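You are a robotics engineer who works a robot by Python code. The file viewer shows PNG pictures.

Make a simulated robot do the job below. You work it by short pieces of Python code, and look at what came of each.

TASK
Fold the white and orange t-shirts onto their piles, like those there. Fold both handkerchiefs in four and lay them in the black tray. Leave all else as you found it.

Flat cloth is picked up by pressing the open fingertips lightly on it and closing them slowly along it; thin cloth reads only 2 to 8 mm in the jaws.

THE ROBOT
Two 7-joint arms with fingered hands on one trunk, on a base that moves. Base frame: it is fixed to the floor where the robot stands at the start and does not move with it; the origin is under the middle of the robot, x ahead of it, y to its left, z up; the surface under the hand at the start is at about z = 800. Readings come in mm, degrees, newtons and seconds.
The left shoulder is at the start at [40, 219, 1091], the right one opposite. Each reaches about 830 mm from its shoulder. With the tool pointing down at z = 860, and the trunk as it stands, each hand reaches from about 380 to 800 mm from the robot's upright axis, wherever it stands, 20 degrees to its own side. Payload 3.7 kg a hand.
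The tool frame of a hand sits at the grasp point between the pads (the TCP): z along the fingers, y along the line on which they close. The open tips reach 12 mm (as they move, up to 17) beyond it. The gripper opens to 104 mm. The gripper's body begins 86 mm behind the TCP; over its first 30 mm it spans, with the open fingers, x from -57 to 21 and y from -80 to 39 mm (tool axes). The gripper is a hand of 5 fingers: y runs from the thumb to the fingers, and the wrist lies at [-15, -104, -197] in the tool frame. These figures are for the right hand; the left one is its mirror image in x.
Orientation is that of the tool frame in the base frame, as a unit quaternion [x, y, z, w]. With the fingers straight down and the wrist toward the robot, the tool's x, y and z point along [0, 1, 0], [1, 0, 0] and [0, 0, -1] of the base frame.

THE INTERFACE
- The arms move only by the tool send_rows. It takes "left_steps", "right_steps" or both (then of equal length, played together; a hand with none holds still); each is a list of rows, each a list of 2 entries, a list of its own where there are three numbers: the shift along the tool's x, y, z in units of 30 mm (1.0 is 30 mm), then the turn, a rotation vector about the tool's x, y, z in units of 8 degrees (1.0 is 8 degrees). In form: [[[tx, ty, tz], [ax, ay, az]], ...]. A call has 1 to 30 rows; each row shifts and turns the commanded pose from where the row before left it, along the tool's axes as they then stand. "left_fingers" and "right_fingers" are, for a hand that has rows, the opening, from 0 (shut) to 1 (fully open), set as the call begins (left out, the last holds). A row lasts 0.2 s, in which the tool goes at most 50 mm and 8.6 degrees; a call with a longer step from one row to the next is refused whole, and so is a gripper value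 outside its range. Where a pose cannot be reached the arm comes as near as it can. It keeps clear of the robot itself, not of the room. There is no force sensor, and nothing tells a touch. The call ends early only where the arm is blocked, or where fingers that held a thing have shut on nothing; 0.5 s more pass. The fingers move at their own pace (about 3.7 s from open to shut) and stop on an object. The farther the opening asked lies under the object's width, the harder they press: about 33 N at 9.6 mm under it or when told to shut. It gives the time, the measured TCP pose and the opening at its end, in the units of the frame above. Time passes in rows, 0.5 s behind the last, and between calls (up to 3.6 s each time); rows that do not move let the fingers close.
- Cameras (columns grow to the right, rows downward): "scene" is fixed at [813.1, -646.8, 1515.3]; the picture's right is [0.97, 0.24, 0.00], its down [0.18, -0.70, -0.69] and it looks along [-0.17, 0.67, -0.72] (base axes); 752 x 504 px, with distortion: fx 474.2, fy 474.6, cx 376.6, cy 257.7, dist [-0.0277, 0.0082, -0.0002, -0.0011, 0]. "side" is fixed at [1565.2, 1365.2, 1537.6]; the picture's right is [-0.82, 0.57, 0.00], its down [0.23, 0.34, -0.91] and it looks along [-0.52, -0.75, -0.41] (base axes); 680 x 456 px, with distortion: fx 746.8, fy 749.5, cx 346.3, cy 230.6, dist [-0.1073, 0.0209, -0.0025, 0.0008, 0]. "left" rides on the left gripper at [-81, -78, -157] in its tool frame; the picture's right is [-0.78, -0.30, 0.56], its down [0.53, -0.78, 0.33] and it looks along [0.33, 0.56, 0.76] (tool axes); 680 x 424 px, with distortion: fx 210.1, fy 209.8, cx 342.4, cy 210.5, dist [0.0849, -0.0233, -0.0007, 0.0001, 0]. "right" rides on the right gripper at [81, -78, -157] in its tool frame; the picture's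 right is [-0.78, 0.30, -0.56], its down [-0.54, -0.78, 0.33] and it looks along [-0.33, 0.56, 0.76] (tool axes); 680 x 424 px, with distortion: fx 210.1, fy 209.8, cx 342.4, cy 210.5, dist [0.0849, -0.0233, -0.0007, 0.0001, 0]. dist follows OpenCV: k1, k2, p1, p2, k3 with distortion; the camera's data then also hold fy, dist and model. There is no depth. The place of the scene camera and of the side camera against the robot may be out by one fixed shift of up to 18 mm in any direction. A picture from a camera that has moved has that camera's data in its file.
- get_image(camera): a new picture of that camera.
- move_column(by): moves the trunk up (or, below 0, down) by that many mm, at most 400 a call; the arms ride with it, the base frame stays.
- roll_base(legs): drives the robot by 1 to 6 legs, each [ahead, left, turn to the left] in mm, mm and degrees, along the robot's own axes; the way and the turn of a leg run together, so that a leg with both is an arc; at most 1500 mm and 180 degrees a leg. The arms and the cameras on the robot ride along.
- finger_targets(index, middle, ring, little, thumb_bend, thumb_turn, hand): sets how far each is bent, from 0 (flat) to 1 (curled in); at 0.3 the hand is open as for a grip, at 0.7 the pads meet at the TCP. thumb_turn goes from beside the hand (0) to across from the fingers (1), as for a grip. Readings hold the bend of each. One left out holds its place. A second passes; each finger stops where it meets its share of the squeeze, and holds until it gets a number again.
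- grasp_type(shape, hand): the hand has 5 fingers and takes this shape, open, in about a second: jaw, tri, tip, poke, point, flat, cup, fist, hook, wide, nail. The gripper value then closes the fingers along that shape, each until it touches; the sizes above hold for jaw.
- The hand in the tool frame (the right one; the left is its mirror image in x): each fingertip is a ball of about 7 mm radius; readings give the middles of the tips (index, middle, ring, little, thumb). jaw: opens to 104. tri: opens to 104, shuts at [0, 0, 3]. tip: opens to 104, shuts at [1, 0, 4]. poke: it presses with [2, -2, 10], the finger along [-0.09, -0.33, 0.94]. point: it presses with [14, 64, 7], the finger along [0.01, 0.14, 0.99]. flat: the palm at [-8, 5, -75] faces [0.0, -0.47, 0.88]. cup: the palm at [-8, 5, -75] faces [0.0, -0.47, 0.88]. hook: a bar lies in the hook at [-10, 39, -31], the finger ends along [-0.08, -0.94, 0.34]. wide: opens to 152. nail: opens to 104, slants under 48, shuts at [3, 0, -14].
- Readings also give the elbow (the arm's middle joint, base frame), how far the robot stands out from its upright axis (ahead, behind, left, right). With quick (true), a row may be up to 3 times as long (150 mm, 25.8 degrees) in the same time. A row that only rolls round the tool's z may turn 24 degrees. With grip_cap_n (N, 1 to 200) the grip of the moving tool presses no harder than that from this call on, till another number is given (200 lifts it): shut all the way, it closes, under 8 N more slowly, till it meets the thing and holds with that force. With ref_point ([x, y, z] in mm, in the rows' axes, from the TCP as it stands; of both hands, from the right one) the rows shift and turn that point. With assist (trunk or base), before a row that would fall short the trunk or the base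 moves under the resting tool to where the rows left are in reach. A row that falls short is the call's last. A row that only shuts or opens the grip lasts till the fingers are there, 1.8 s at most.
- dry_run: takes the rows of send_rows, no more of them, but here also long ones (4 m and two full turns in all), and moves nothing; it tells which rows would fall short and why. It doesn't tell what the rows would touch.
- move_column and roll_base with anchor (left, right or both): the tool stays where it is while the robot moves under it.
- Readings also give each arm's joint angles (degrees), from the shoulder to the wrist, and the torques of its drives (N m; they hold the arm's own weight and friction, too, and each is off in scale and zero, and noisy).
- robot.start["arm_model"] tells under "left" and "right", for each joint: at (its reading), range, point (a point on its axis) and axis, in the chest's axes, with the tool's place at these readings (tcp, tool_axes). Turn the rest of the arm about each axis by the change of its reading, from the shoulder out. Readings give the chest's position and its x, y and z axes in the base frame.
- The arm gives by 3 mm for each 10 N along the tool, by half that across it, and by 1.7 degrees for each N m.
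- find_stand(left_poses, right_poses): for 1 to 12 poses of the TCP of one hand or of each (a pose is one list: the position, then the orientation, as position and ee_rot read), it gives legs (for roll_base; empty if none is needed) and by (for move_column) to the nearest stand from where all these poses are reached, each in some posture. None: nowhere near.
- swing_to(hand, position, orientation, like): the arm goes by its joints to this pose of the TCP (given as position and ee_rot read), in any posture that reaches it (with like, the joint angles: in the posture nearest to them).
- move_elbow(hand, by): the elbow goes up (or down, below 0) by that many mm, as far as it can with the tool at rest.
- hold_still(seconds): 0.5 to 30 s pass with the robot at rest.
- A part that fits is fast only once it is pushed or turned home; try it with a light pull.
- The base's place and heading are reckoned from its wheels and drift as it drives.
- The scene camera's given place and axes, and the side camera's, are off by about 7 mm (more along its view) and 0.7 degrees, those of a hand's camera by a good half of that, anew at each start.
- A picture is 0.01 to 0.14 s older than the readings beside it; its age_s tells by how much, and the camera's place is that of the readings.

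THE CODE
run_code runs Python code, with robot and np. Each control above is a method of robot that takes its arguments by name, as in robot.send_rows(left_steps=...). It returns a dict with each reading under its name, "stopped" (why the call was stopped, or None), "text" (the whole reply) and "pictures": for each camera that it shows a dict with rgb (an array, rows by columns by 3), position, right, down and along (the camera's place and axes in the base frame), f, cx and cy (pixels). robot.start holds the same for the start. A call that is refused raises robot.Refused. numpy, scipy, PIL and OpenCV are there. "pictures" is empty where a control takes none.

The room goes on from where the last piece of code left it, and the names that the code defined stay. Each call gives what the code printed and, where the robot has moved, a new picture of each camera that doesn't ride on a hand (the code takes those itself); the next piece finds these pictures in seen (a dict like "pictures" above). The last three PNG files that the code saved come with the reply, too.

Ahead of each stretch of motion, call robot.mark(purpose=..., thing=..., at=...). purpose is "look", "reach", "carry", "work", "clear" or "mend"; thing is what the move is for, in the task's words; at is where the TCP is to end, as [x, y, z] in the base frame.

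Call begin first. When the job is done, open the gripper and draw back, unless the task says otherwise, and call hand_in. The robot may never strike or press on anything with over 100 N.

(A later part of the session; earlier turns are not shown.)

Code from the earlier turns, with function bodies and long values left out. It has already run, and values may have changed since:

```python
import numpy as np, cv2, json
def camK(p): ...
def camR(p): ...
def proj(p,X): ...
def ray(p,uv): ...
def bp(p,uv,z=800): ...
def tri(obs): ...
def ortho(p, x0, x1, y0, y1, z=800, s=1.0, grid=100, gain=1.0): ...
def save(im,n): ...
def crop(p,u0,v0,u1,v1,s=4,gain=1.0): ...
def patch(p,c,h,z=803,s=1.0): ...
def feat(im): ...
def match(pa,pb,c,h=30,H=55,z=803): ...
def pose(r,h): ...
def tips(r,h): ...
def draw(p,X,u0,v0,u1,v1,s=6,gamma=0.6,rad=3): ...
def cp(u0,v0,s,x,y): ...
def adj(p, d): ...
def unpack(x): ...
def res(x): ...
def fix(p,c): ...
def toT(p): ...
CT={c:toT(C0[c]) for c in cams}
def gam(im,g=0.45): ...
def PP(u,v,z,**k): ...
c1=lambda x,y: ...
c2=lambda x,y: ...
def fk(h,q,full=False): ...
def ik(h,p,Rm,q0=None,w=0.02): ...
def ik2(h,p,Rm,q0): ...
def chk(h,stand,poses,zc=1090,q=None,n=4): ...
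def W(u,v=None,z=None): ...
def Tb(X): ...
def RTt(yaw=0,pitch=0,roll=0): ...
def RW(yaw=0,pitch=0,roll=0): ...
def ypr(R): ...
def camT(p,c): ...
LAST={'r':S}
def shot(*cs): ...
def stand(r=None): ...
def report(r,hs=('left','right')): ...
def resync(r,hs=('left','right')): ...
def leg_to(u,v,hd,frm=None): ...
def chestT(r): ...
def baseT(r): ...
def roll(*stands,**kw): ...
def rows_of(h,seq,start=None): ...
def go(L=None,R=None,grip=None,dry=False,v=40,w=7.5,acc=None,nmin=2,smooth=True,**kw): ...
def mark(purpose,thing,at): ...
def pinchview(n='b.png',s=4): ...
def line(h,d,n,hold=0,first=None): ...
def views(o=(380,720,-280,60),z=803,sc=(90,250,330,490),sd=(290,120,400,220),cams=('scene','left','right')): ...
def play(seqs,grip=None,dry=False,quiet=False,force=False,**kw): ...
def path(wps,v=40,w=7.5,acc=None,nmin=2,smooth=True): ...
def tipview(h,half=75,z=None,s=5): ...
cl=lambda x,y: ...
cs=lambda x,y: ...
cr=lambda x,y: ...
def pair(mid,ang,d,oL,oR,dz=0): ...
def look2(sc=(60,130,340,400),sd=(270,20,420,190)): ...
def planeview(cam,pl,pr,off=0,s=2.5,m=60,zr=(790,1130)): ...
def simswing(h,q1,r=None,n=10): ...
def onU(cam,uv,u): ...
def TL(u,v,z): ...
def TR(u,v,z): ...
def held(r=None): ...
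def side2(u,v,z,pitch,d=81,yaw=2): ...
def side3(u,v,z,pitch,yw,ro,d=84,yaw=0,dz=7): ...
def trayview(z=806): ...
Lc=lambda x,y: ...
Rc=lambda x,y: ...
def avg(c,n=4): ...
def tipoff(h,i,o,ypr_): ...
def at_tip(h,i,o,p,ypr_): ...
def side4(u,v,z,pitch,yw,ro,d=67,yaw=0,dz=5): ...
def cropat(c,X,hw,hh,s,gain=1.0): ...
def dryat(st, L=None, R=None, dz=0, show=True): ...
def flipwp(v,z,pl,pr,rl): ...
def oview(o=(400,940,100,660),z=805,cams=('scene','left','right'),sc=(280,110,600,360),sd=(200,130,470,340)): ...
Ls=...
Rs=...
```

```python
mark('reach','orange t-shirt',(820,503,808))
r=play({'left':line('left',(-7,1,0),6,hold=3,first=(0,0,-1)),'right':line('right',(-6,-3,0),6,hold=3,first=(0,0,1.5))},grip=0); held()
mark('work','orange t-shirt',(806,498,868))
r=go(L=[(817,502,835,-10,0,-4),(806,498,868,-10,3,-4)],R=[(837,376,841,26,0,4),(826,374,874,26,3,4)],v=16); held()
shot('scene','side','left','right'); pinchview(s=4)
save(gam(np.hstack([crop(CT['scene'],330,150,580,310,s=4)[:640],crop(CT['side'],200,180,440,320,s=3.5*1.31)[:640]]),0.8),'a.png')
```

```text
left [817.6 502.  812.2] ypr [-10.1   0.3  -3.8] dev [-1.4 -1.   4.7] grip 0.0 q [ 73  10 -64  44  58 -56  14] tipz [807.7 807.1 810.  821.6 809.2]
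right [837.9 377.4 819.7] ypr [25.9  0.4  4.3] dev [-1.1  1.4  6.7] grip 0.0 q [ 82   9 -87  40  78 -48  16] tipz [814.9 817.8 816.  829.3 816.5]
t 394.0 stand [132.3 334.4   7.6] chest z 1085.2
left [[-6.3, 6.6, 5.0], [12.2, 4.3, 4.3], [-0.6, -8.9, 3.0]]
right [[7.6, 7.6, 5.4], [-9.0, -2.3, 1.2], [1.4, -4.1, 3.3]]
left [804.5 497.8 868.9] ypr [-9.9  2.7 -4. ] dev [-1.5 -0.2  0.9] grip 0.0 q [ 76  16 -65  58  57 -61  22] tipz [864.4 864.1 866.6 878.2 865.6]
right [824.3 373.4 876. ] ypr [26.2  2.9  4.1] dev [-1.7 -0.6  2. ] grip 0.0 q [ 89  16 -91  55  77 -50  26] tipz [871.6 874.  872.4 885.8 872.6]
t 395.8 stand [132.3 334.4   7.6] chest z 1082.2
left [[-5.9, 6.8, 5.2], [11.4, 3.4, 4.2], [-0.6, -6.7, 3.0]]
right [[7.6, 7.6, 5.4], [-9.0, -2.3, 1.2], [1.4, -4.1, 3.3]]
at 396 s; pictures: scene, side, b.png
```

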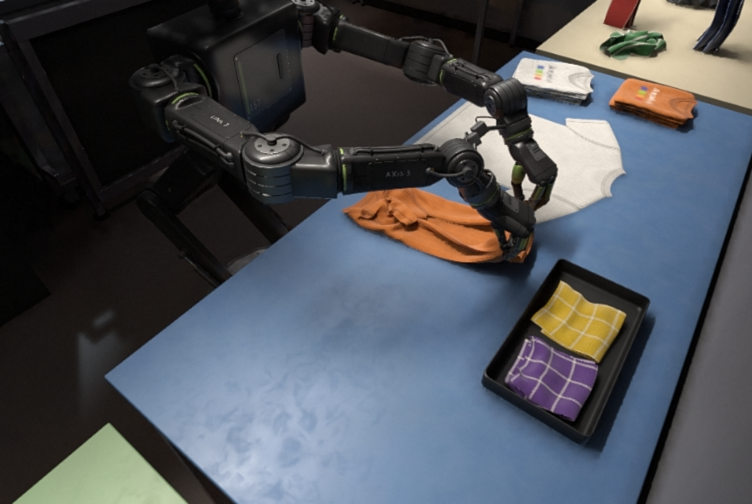

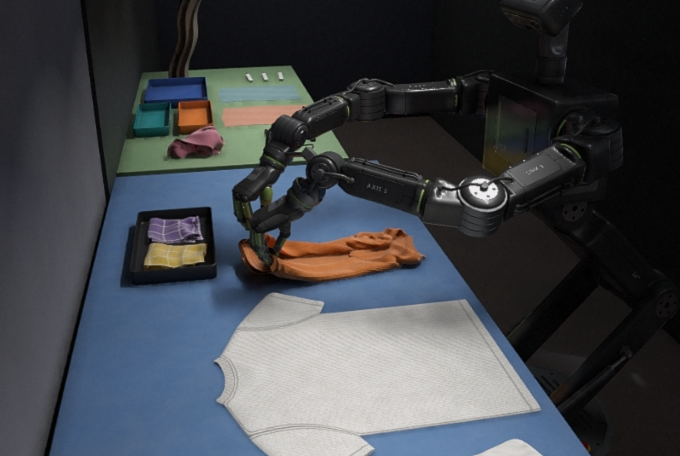

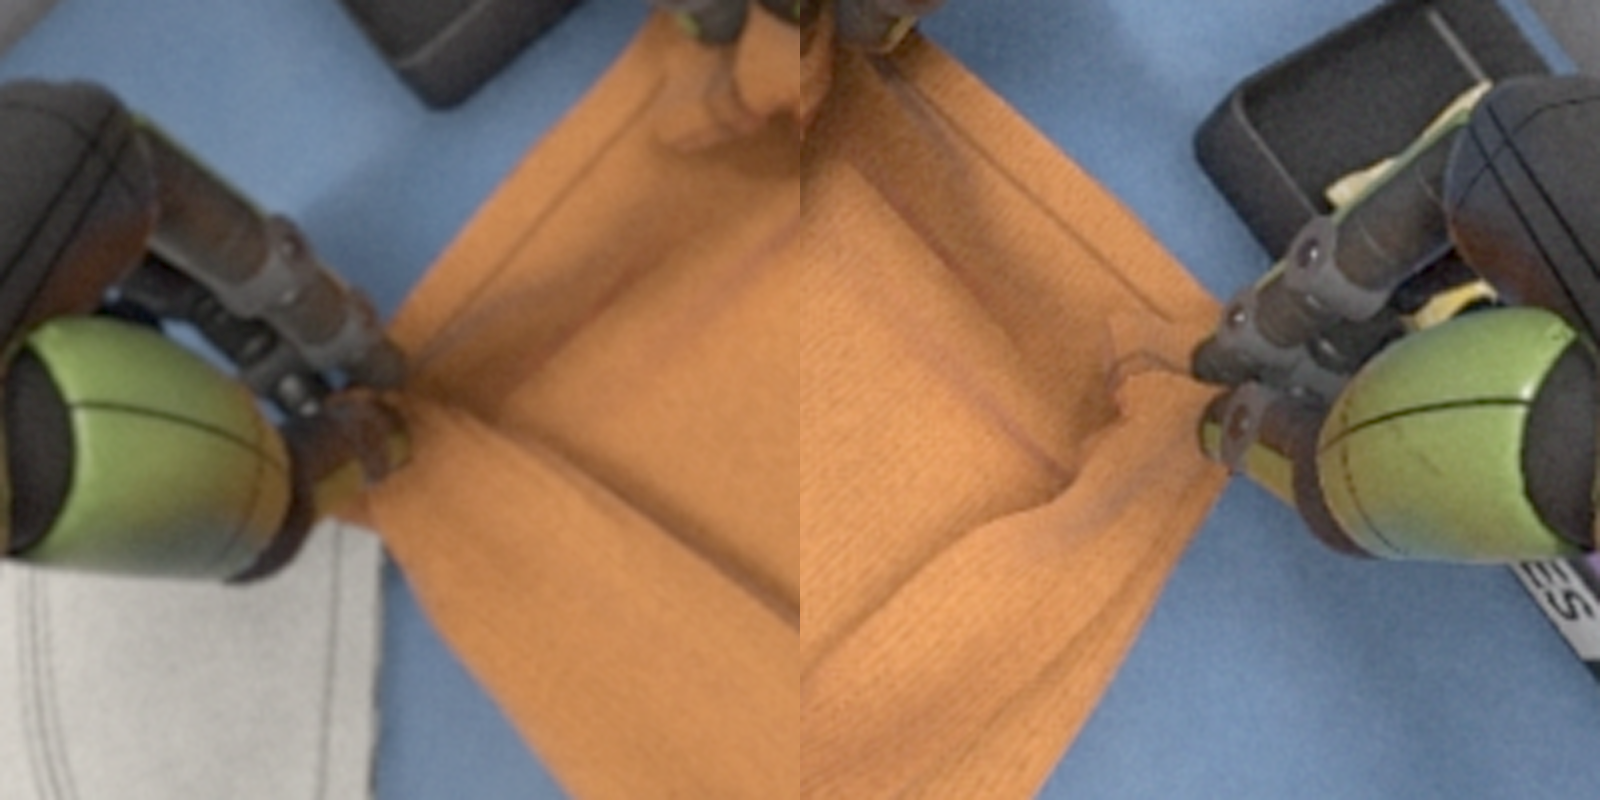

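```python
mark('work','orange t-shirt',(545,446,880))
r=go(L=[(750,486,928,-12,9,-4),(665,468,952,-14,12,-4),(590,454,925,-17,12,-4),(548,446,882,-19,10,-4)],R=[(767,364,933,28,9,4),(681,346,957,30,12,4),(605,332,930,32,12,4),(562,324,887,33,10,4)],v=24)
oview(o=(420,780,250,540),z=820,cams=('scene','left','right'),sc=(300,130,520,300),sd=(270,160,460,310))
```

```text
left [547.3 445.9 882.9] ypr [-18.7   9.9  -4. ] dev [-0.7 -0.1  0.9] grip 0.0 q [ 62  42 -66 131  40 -76  57] tipz [879.4 878.6 880.7 892.2 880.2]
right [560.6 324.1 887.8] ypr [32.9 10.1  4. ] dev [-1.4  0.1  0.8] grip 0.0 q [ 89  48 -95 133  43 -63  73] tipz [883.5 885.6 884.2 897.9 883.9]
t 400.5 stand [132.3 334.4   7.6] chest z 1089.4
at 401 s; pictures: scene, side, a.png, c.png, b.png
```

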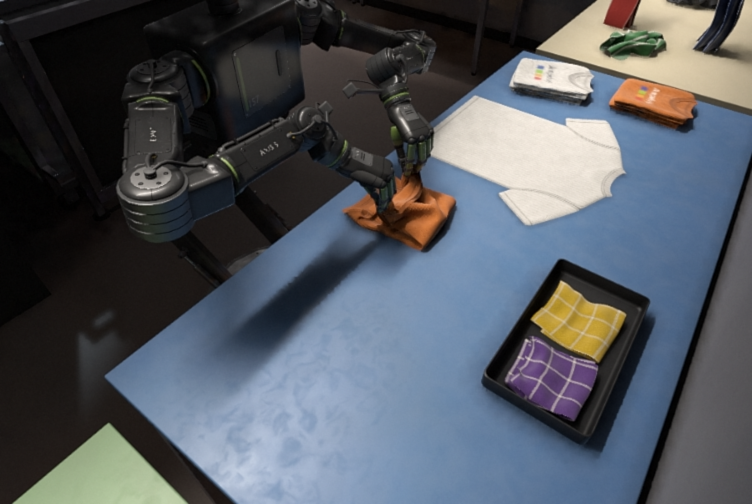

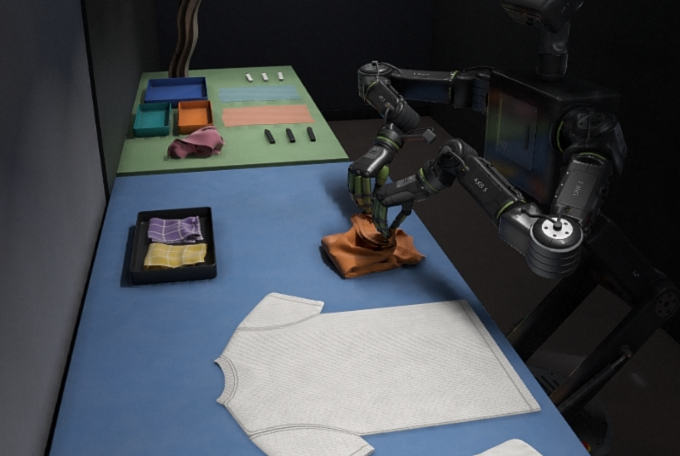

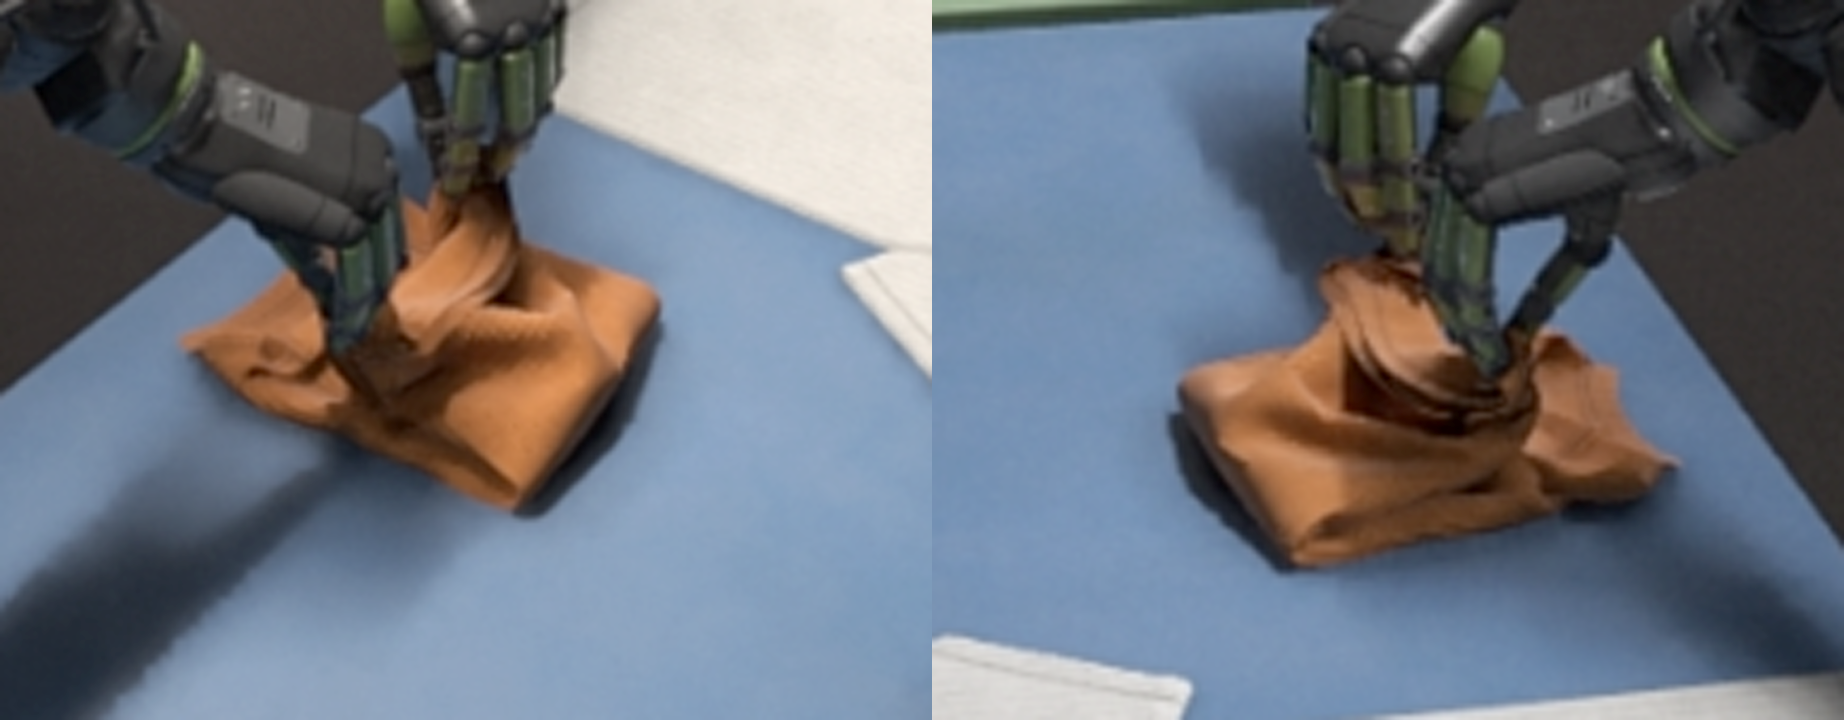

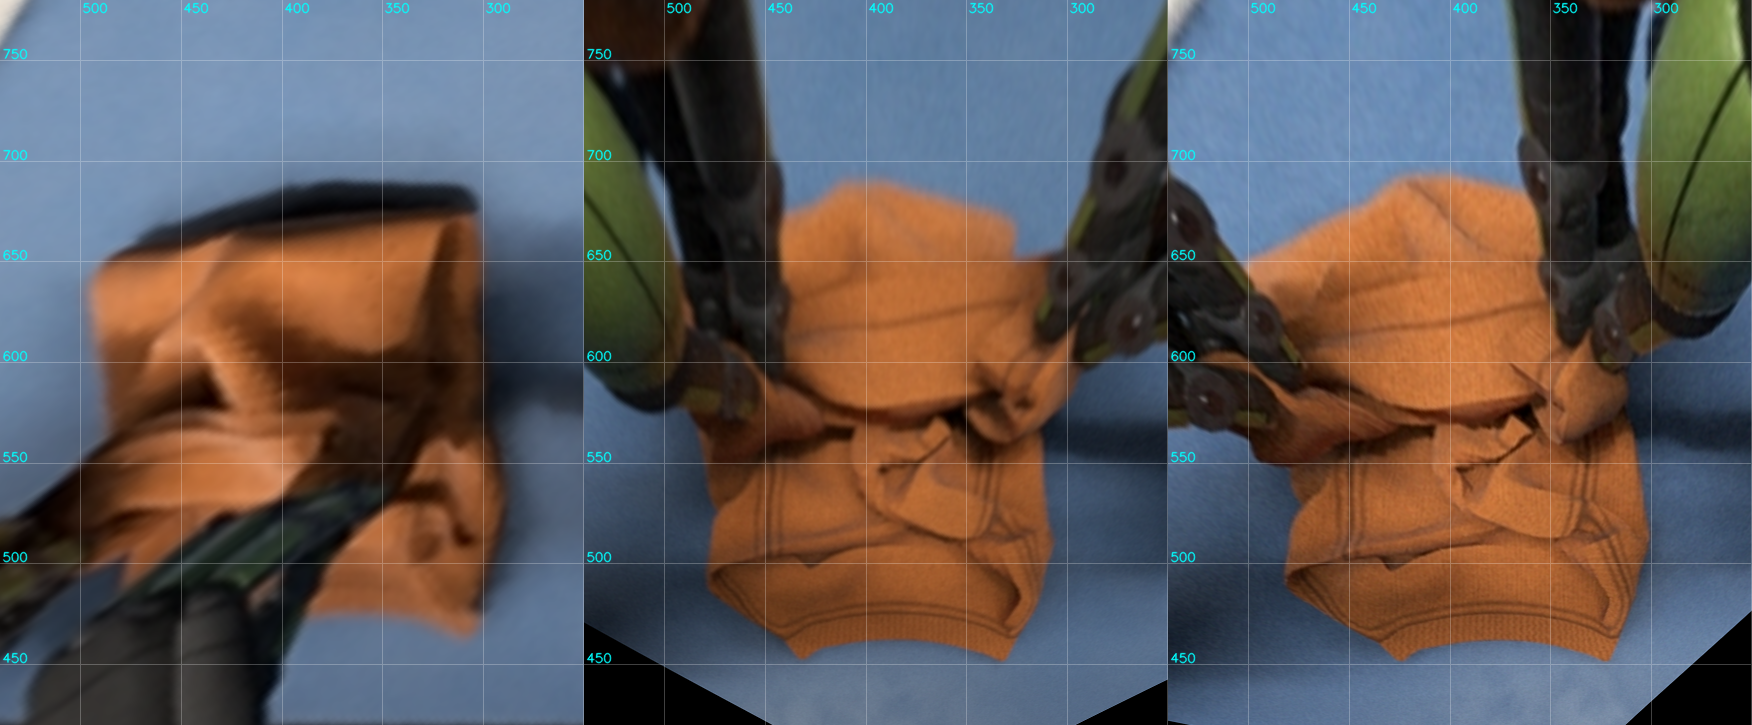

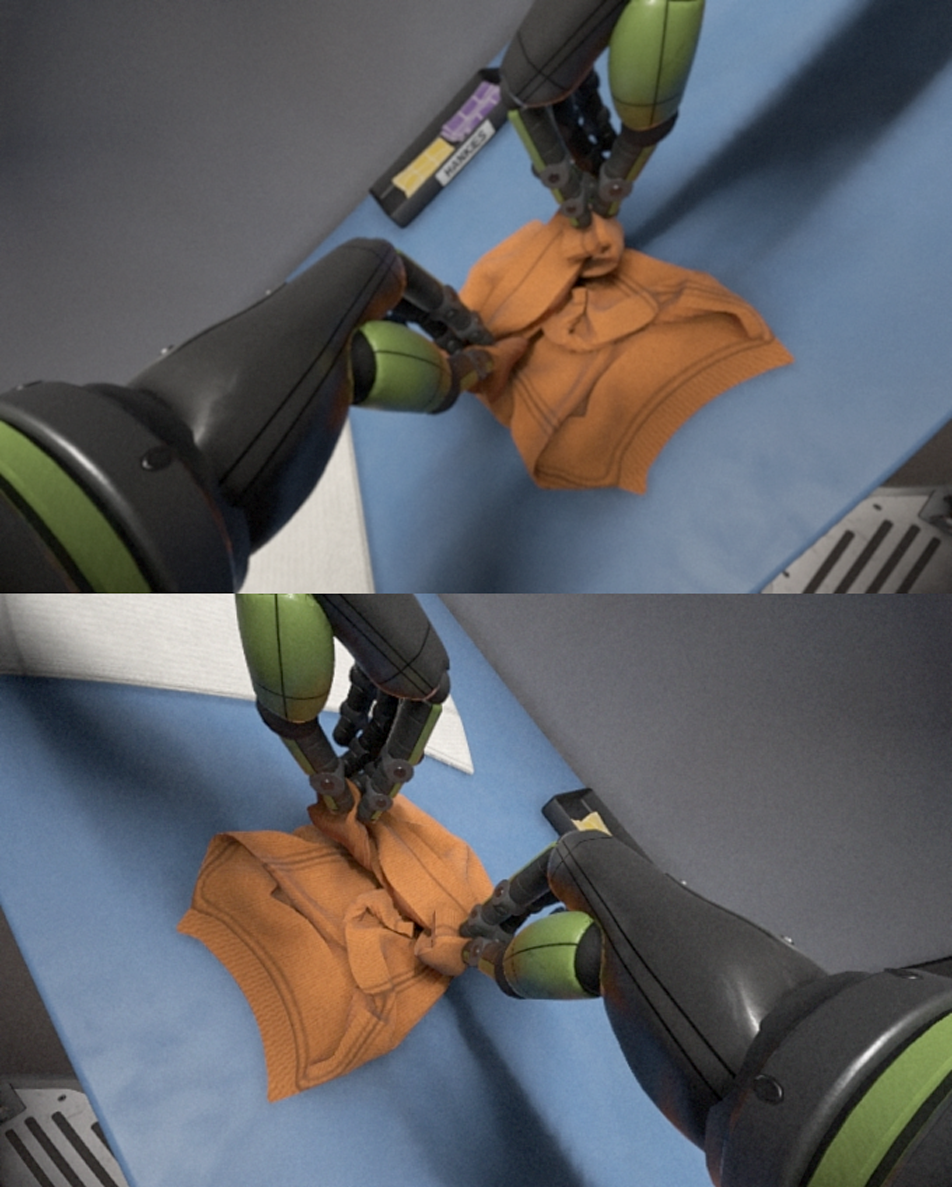

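```python
mark('work','orange t-shirt',(526,444,846))
r=go(L=[(534,445,866,-20,11,-4),(524,444,846,-20,12,-4)],R=[(548,321,871,34,11,4),(538,319,851,34,12,4)],v=14)
mark('clear','orange t-shirt',(524,444,862))
r=play({'left':line('left',(0,0,14),7),'right':line('right',(0,0,14),7)},grip=46)
oview(o=(420,780,250,540),z=835,cams=('scene','left','right'),sc=(300,130,520,300),sd=(270,160,460,310))
```

```text
left [522.6 443.6 846.6] ypr [-19.9  11.8  -4. ] dev [-1.4 -0.4  0.6] grip 0.0 q [ 56  45 -70 135  30 -72  59] tipz [843.3 842.4 844.4 856.  843.7]
right [537.3 318.7 852. ] ypr [33.9 11.8  4.2] dev [-0.7 -0.3  1. ] grip 0.0 q [ 81  50 -97 137  30 -62  77] tipz [848.1 849.7 848.2 861.9 848. ]
t 402.2 stand [132.3 334.4   7.6] chest z 1089.3
left [523.  444.4 861. ] ypr [-20.   11.7  -4.2] dev [-1.   0.4  1. ] grip 46.1 q [ 57  45 -69 136  33 -74  59] tipz [863.  863.  866.  876.3 851.2]
right [536.8 318.6 866.2] ypr [33.9 11.8  4.2] dev [-1.2 -0.4  1.2] grip 46.7 q [ 83  51 -96 138  33 -63  76] tipz [869.2 867.3 870.3 881.2 857.2]
t 404.0 stand [132.3 334.4   7.6] chest z 1089.3
at 404 s; pictures: scene, side, a.png, c.png, b.png
```

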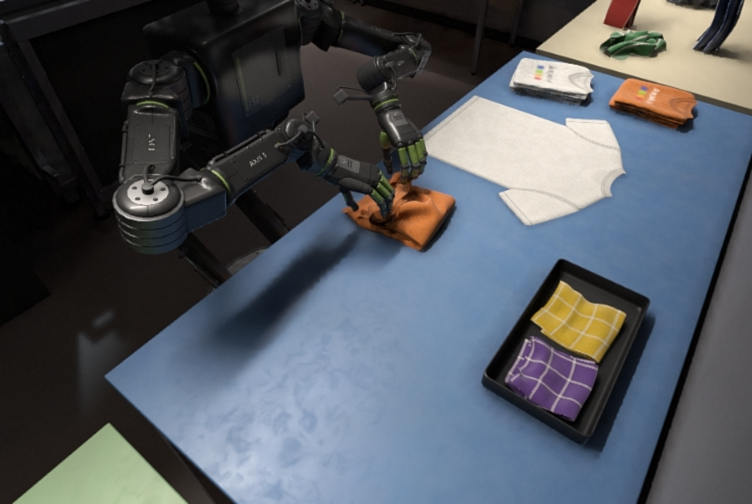

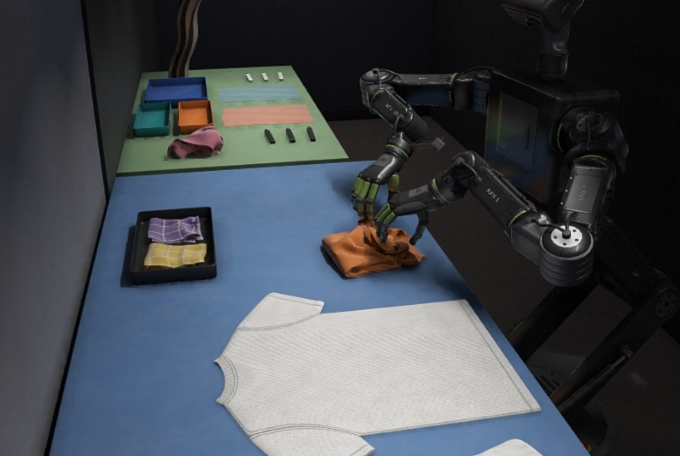

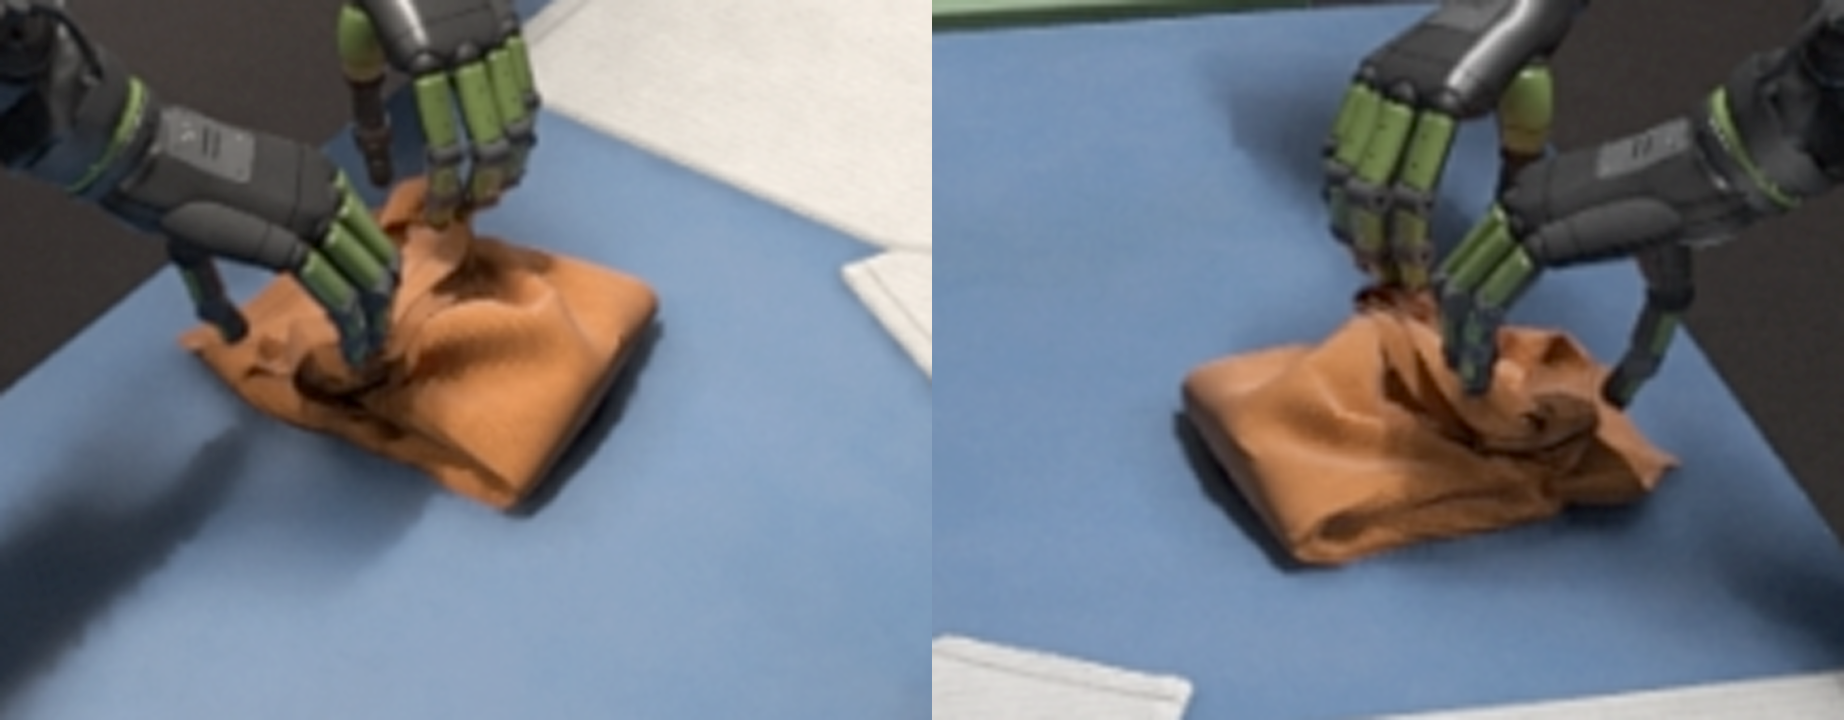

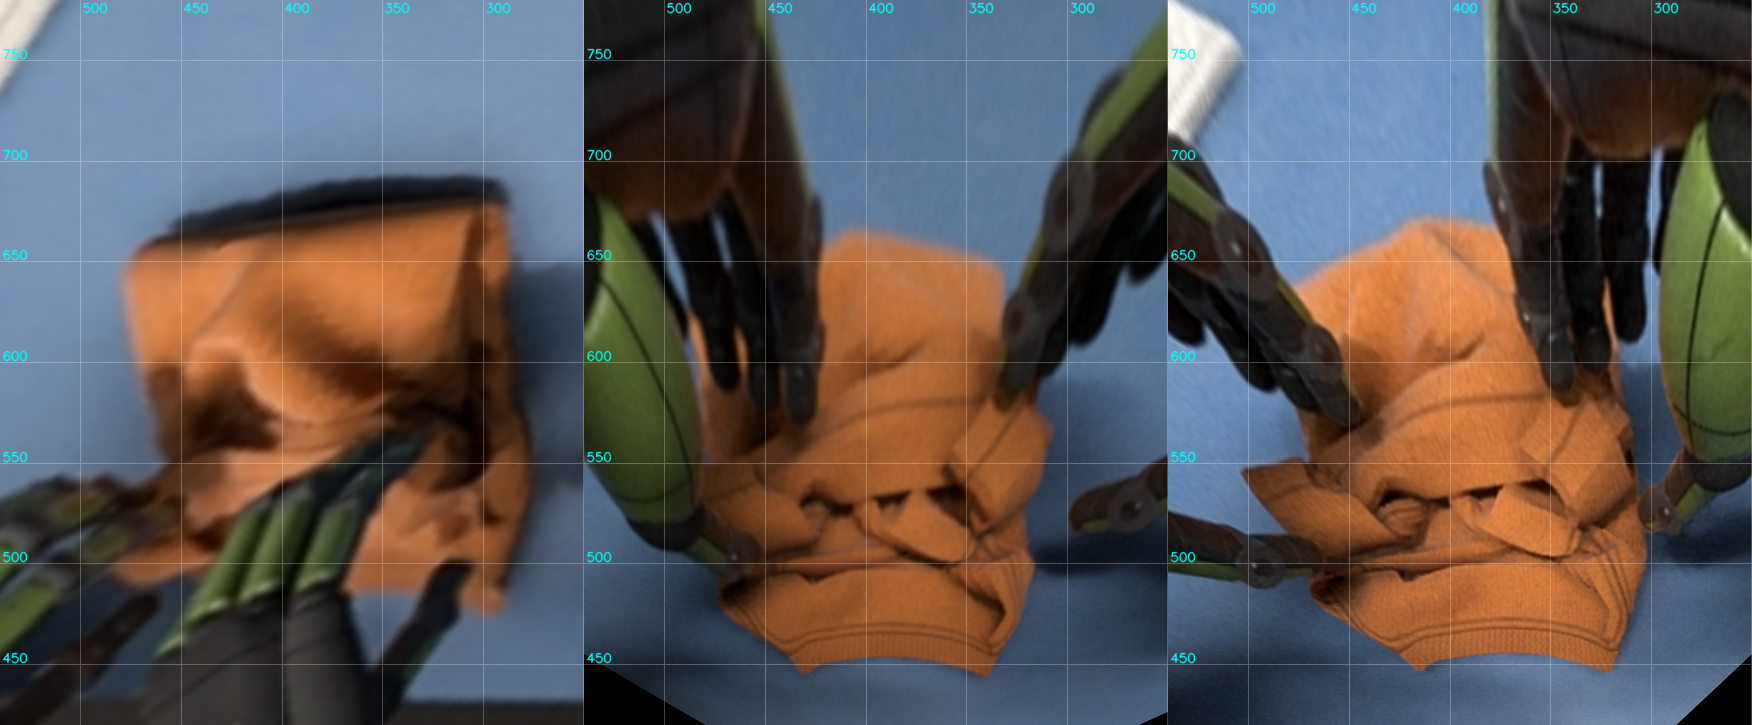

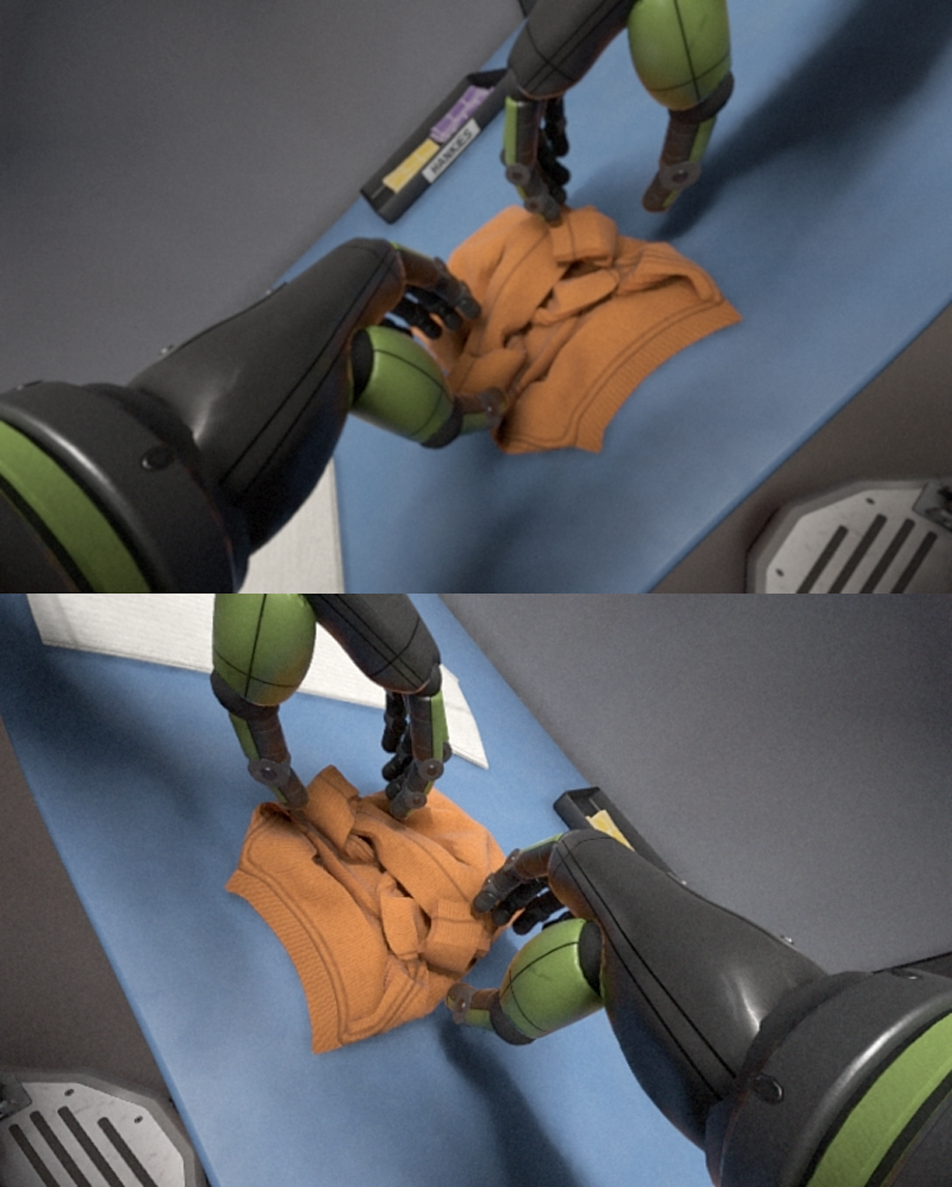

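```python
yp=(10,-14,0)
def rk(u,z,v=378,yp=yp): return at_tip('right',1,80,(u,v+(u-590)*0.12,z),yp)
Lw=[(560,462,895,-40,8,-8),(612,455,865,-58,5,-12),(615,452,824,-58,5,-12)]
Rw=[(540,335,900,24,0,2),rk(592,885),rk(592,872)]
rest=[rk(592,843),rk(568,845),rk(550,864),rk(525,874),rk(497,860),rk(478,842)]
go(L=Lw+[Lw[-1]]*6,R=Rw+rest,dry=True)
mark('mend','orange t-shirt',Rw[-1])
r=go(L=Lw,R=Rw,grip={'left':0,'right':80},v=18)
oview(o=(420,780,250,540),z=845,cams=('scene','left','right'),sc=(300,130,520,300),sd=(270,160,460,310))
```

```text
13 rows: every row is in reach
left [614.  452.8 824.9] ypr [-58.    5.  -12.1] dev [-1.   0.8  0.9] grip 0.0 q [ 64  36 -67  89  93 -60 -19] tipz [823.4 818.6 817.6 828.  824.9]
right [545.6 380.3 888.3] ypr [ 10.1 -13.8  -0.1] dev [-0.5 -1.1  1.2] grip 78.3 q [ 93  22 -90 112  70 -89  88] tipz [873.  872.4 877.2 890.5 896.3]
t 407.3 stand [132.3 334.4   7.6] chest z 1089.4
at 408 s; pictures: scene, side, a.png, c.png, b.png
```

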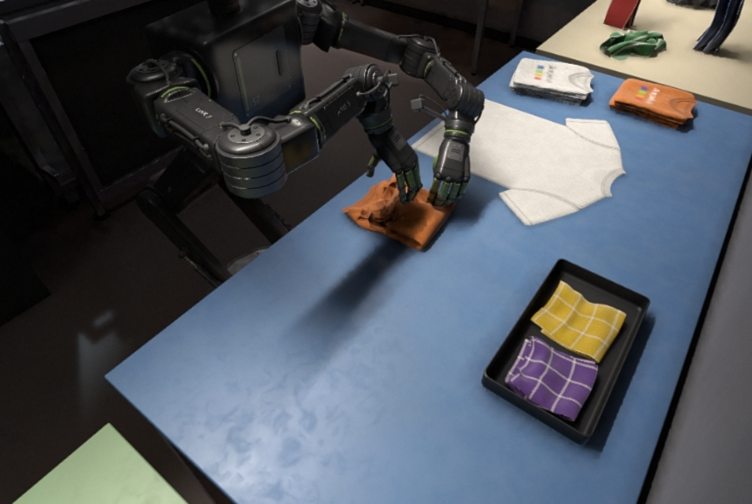

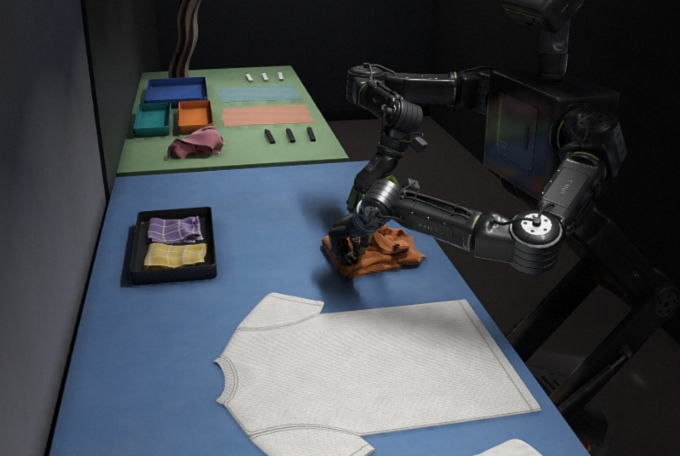

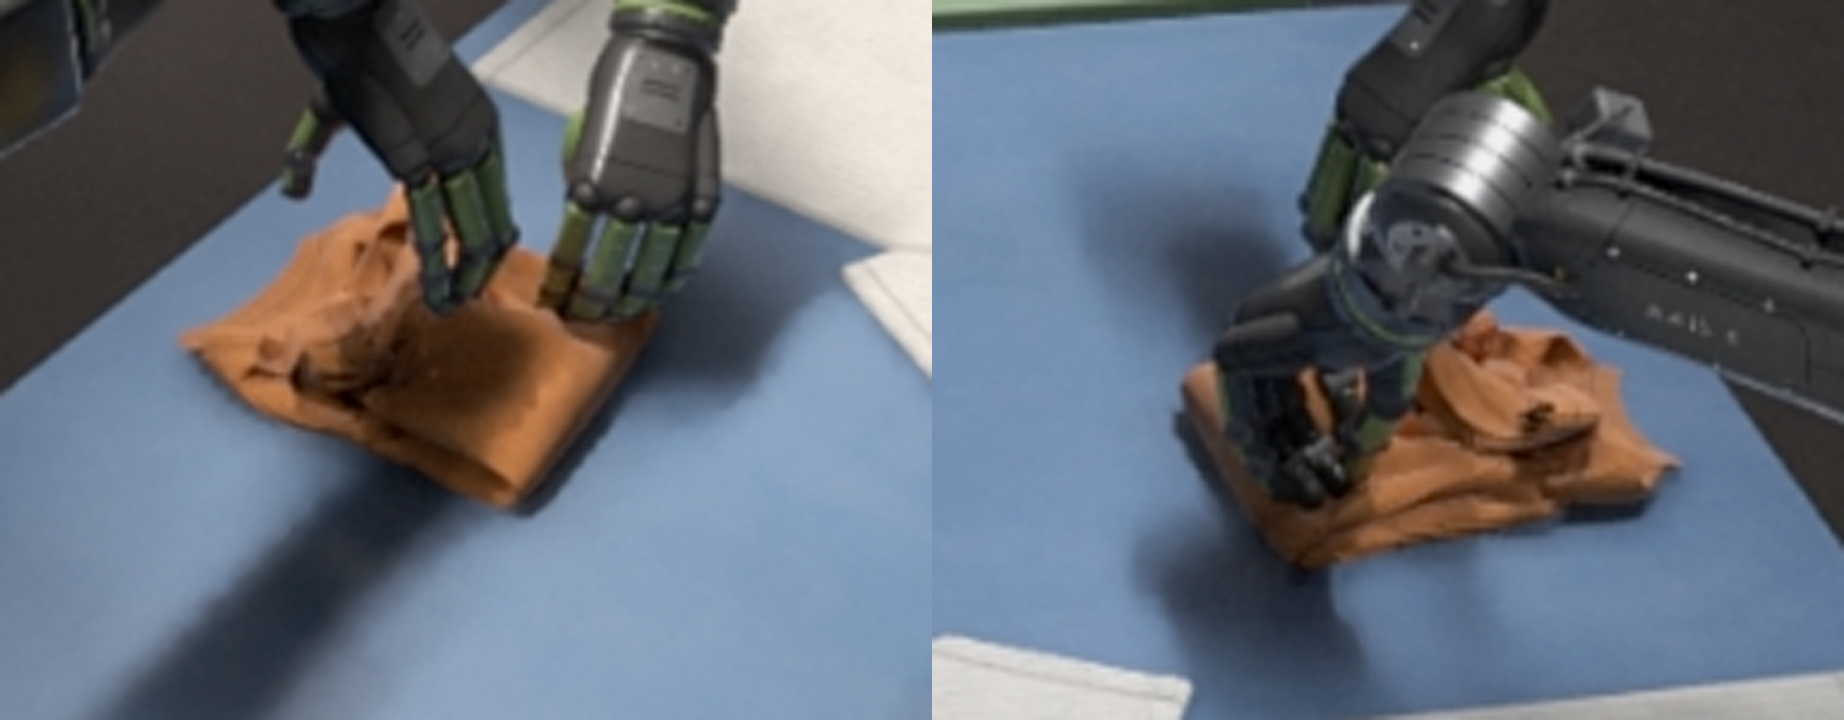

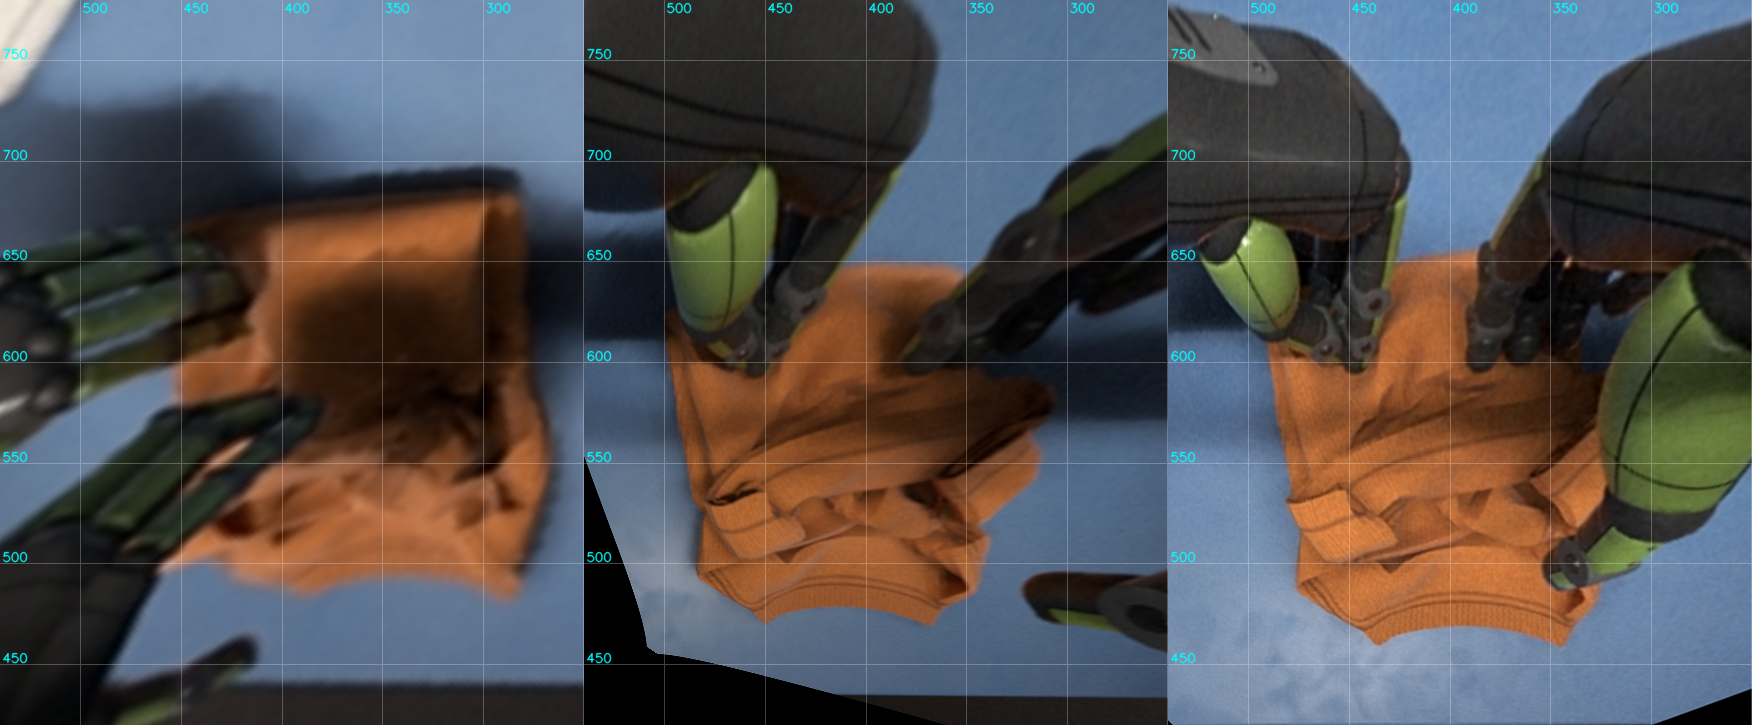

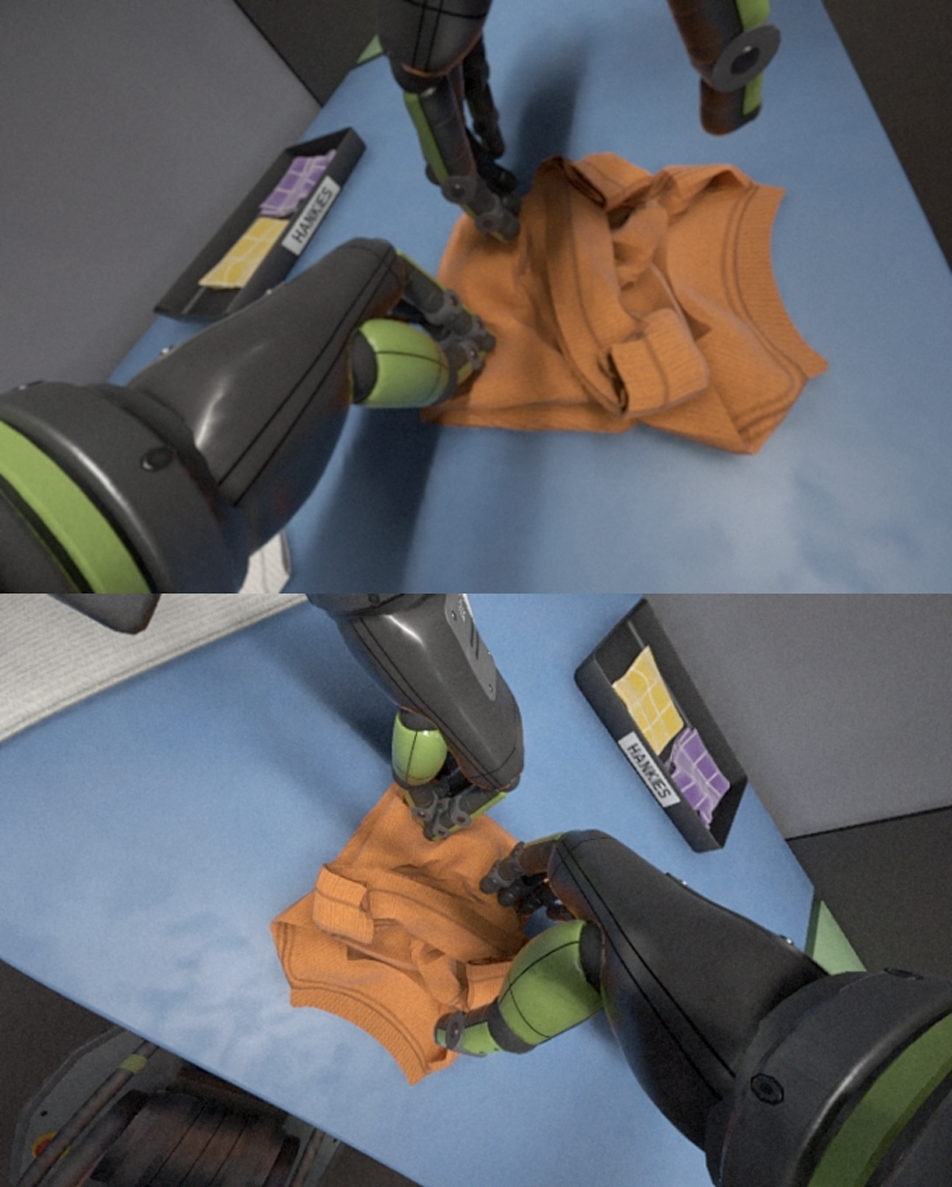

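```python
rest=[rk(601,858),rk(599,838),rk(570,838),rk(548,854),rk(524,861),rk(498,850),rk(480,836)]
mark('mend','orange t-shirt',rest[-1])
r=go(R=rest,v=12)
oview(o=(420,780,250,540),z=835,cams=('scene','left','right'),sc=(300,130,520,300),sd=(270,160,460,310))
```

```text
right [432.8 366.8 851.7] ypr [ 10.1 -13.9  -0.1] dev [-1.3 -1.1  0.6] grip 78.6 q [ 90  19 -94 132  65 -95 111] tipz [836.3 835.8 840.5 853.8 859.8]
t 411.6 stand [132.3 334.4   7.6] chest z 1089.4
at 412 s; pictures: scene, side, a.png, c.png, b.png
```

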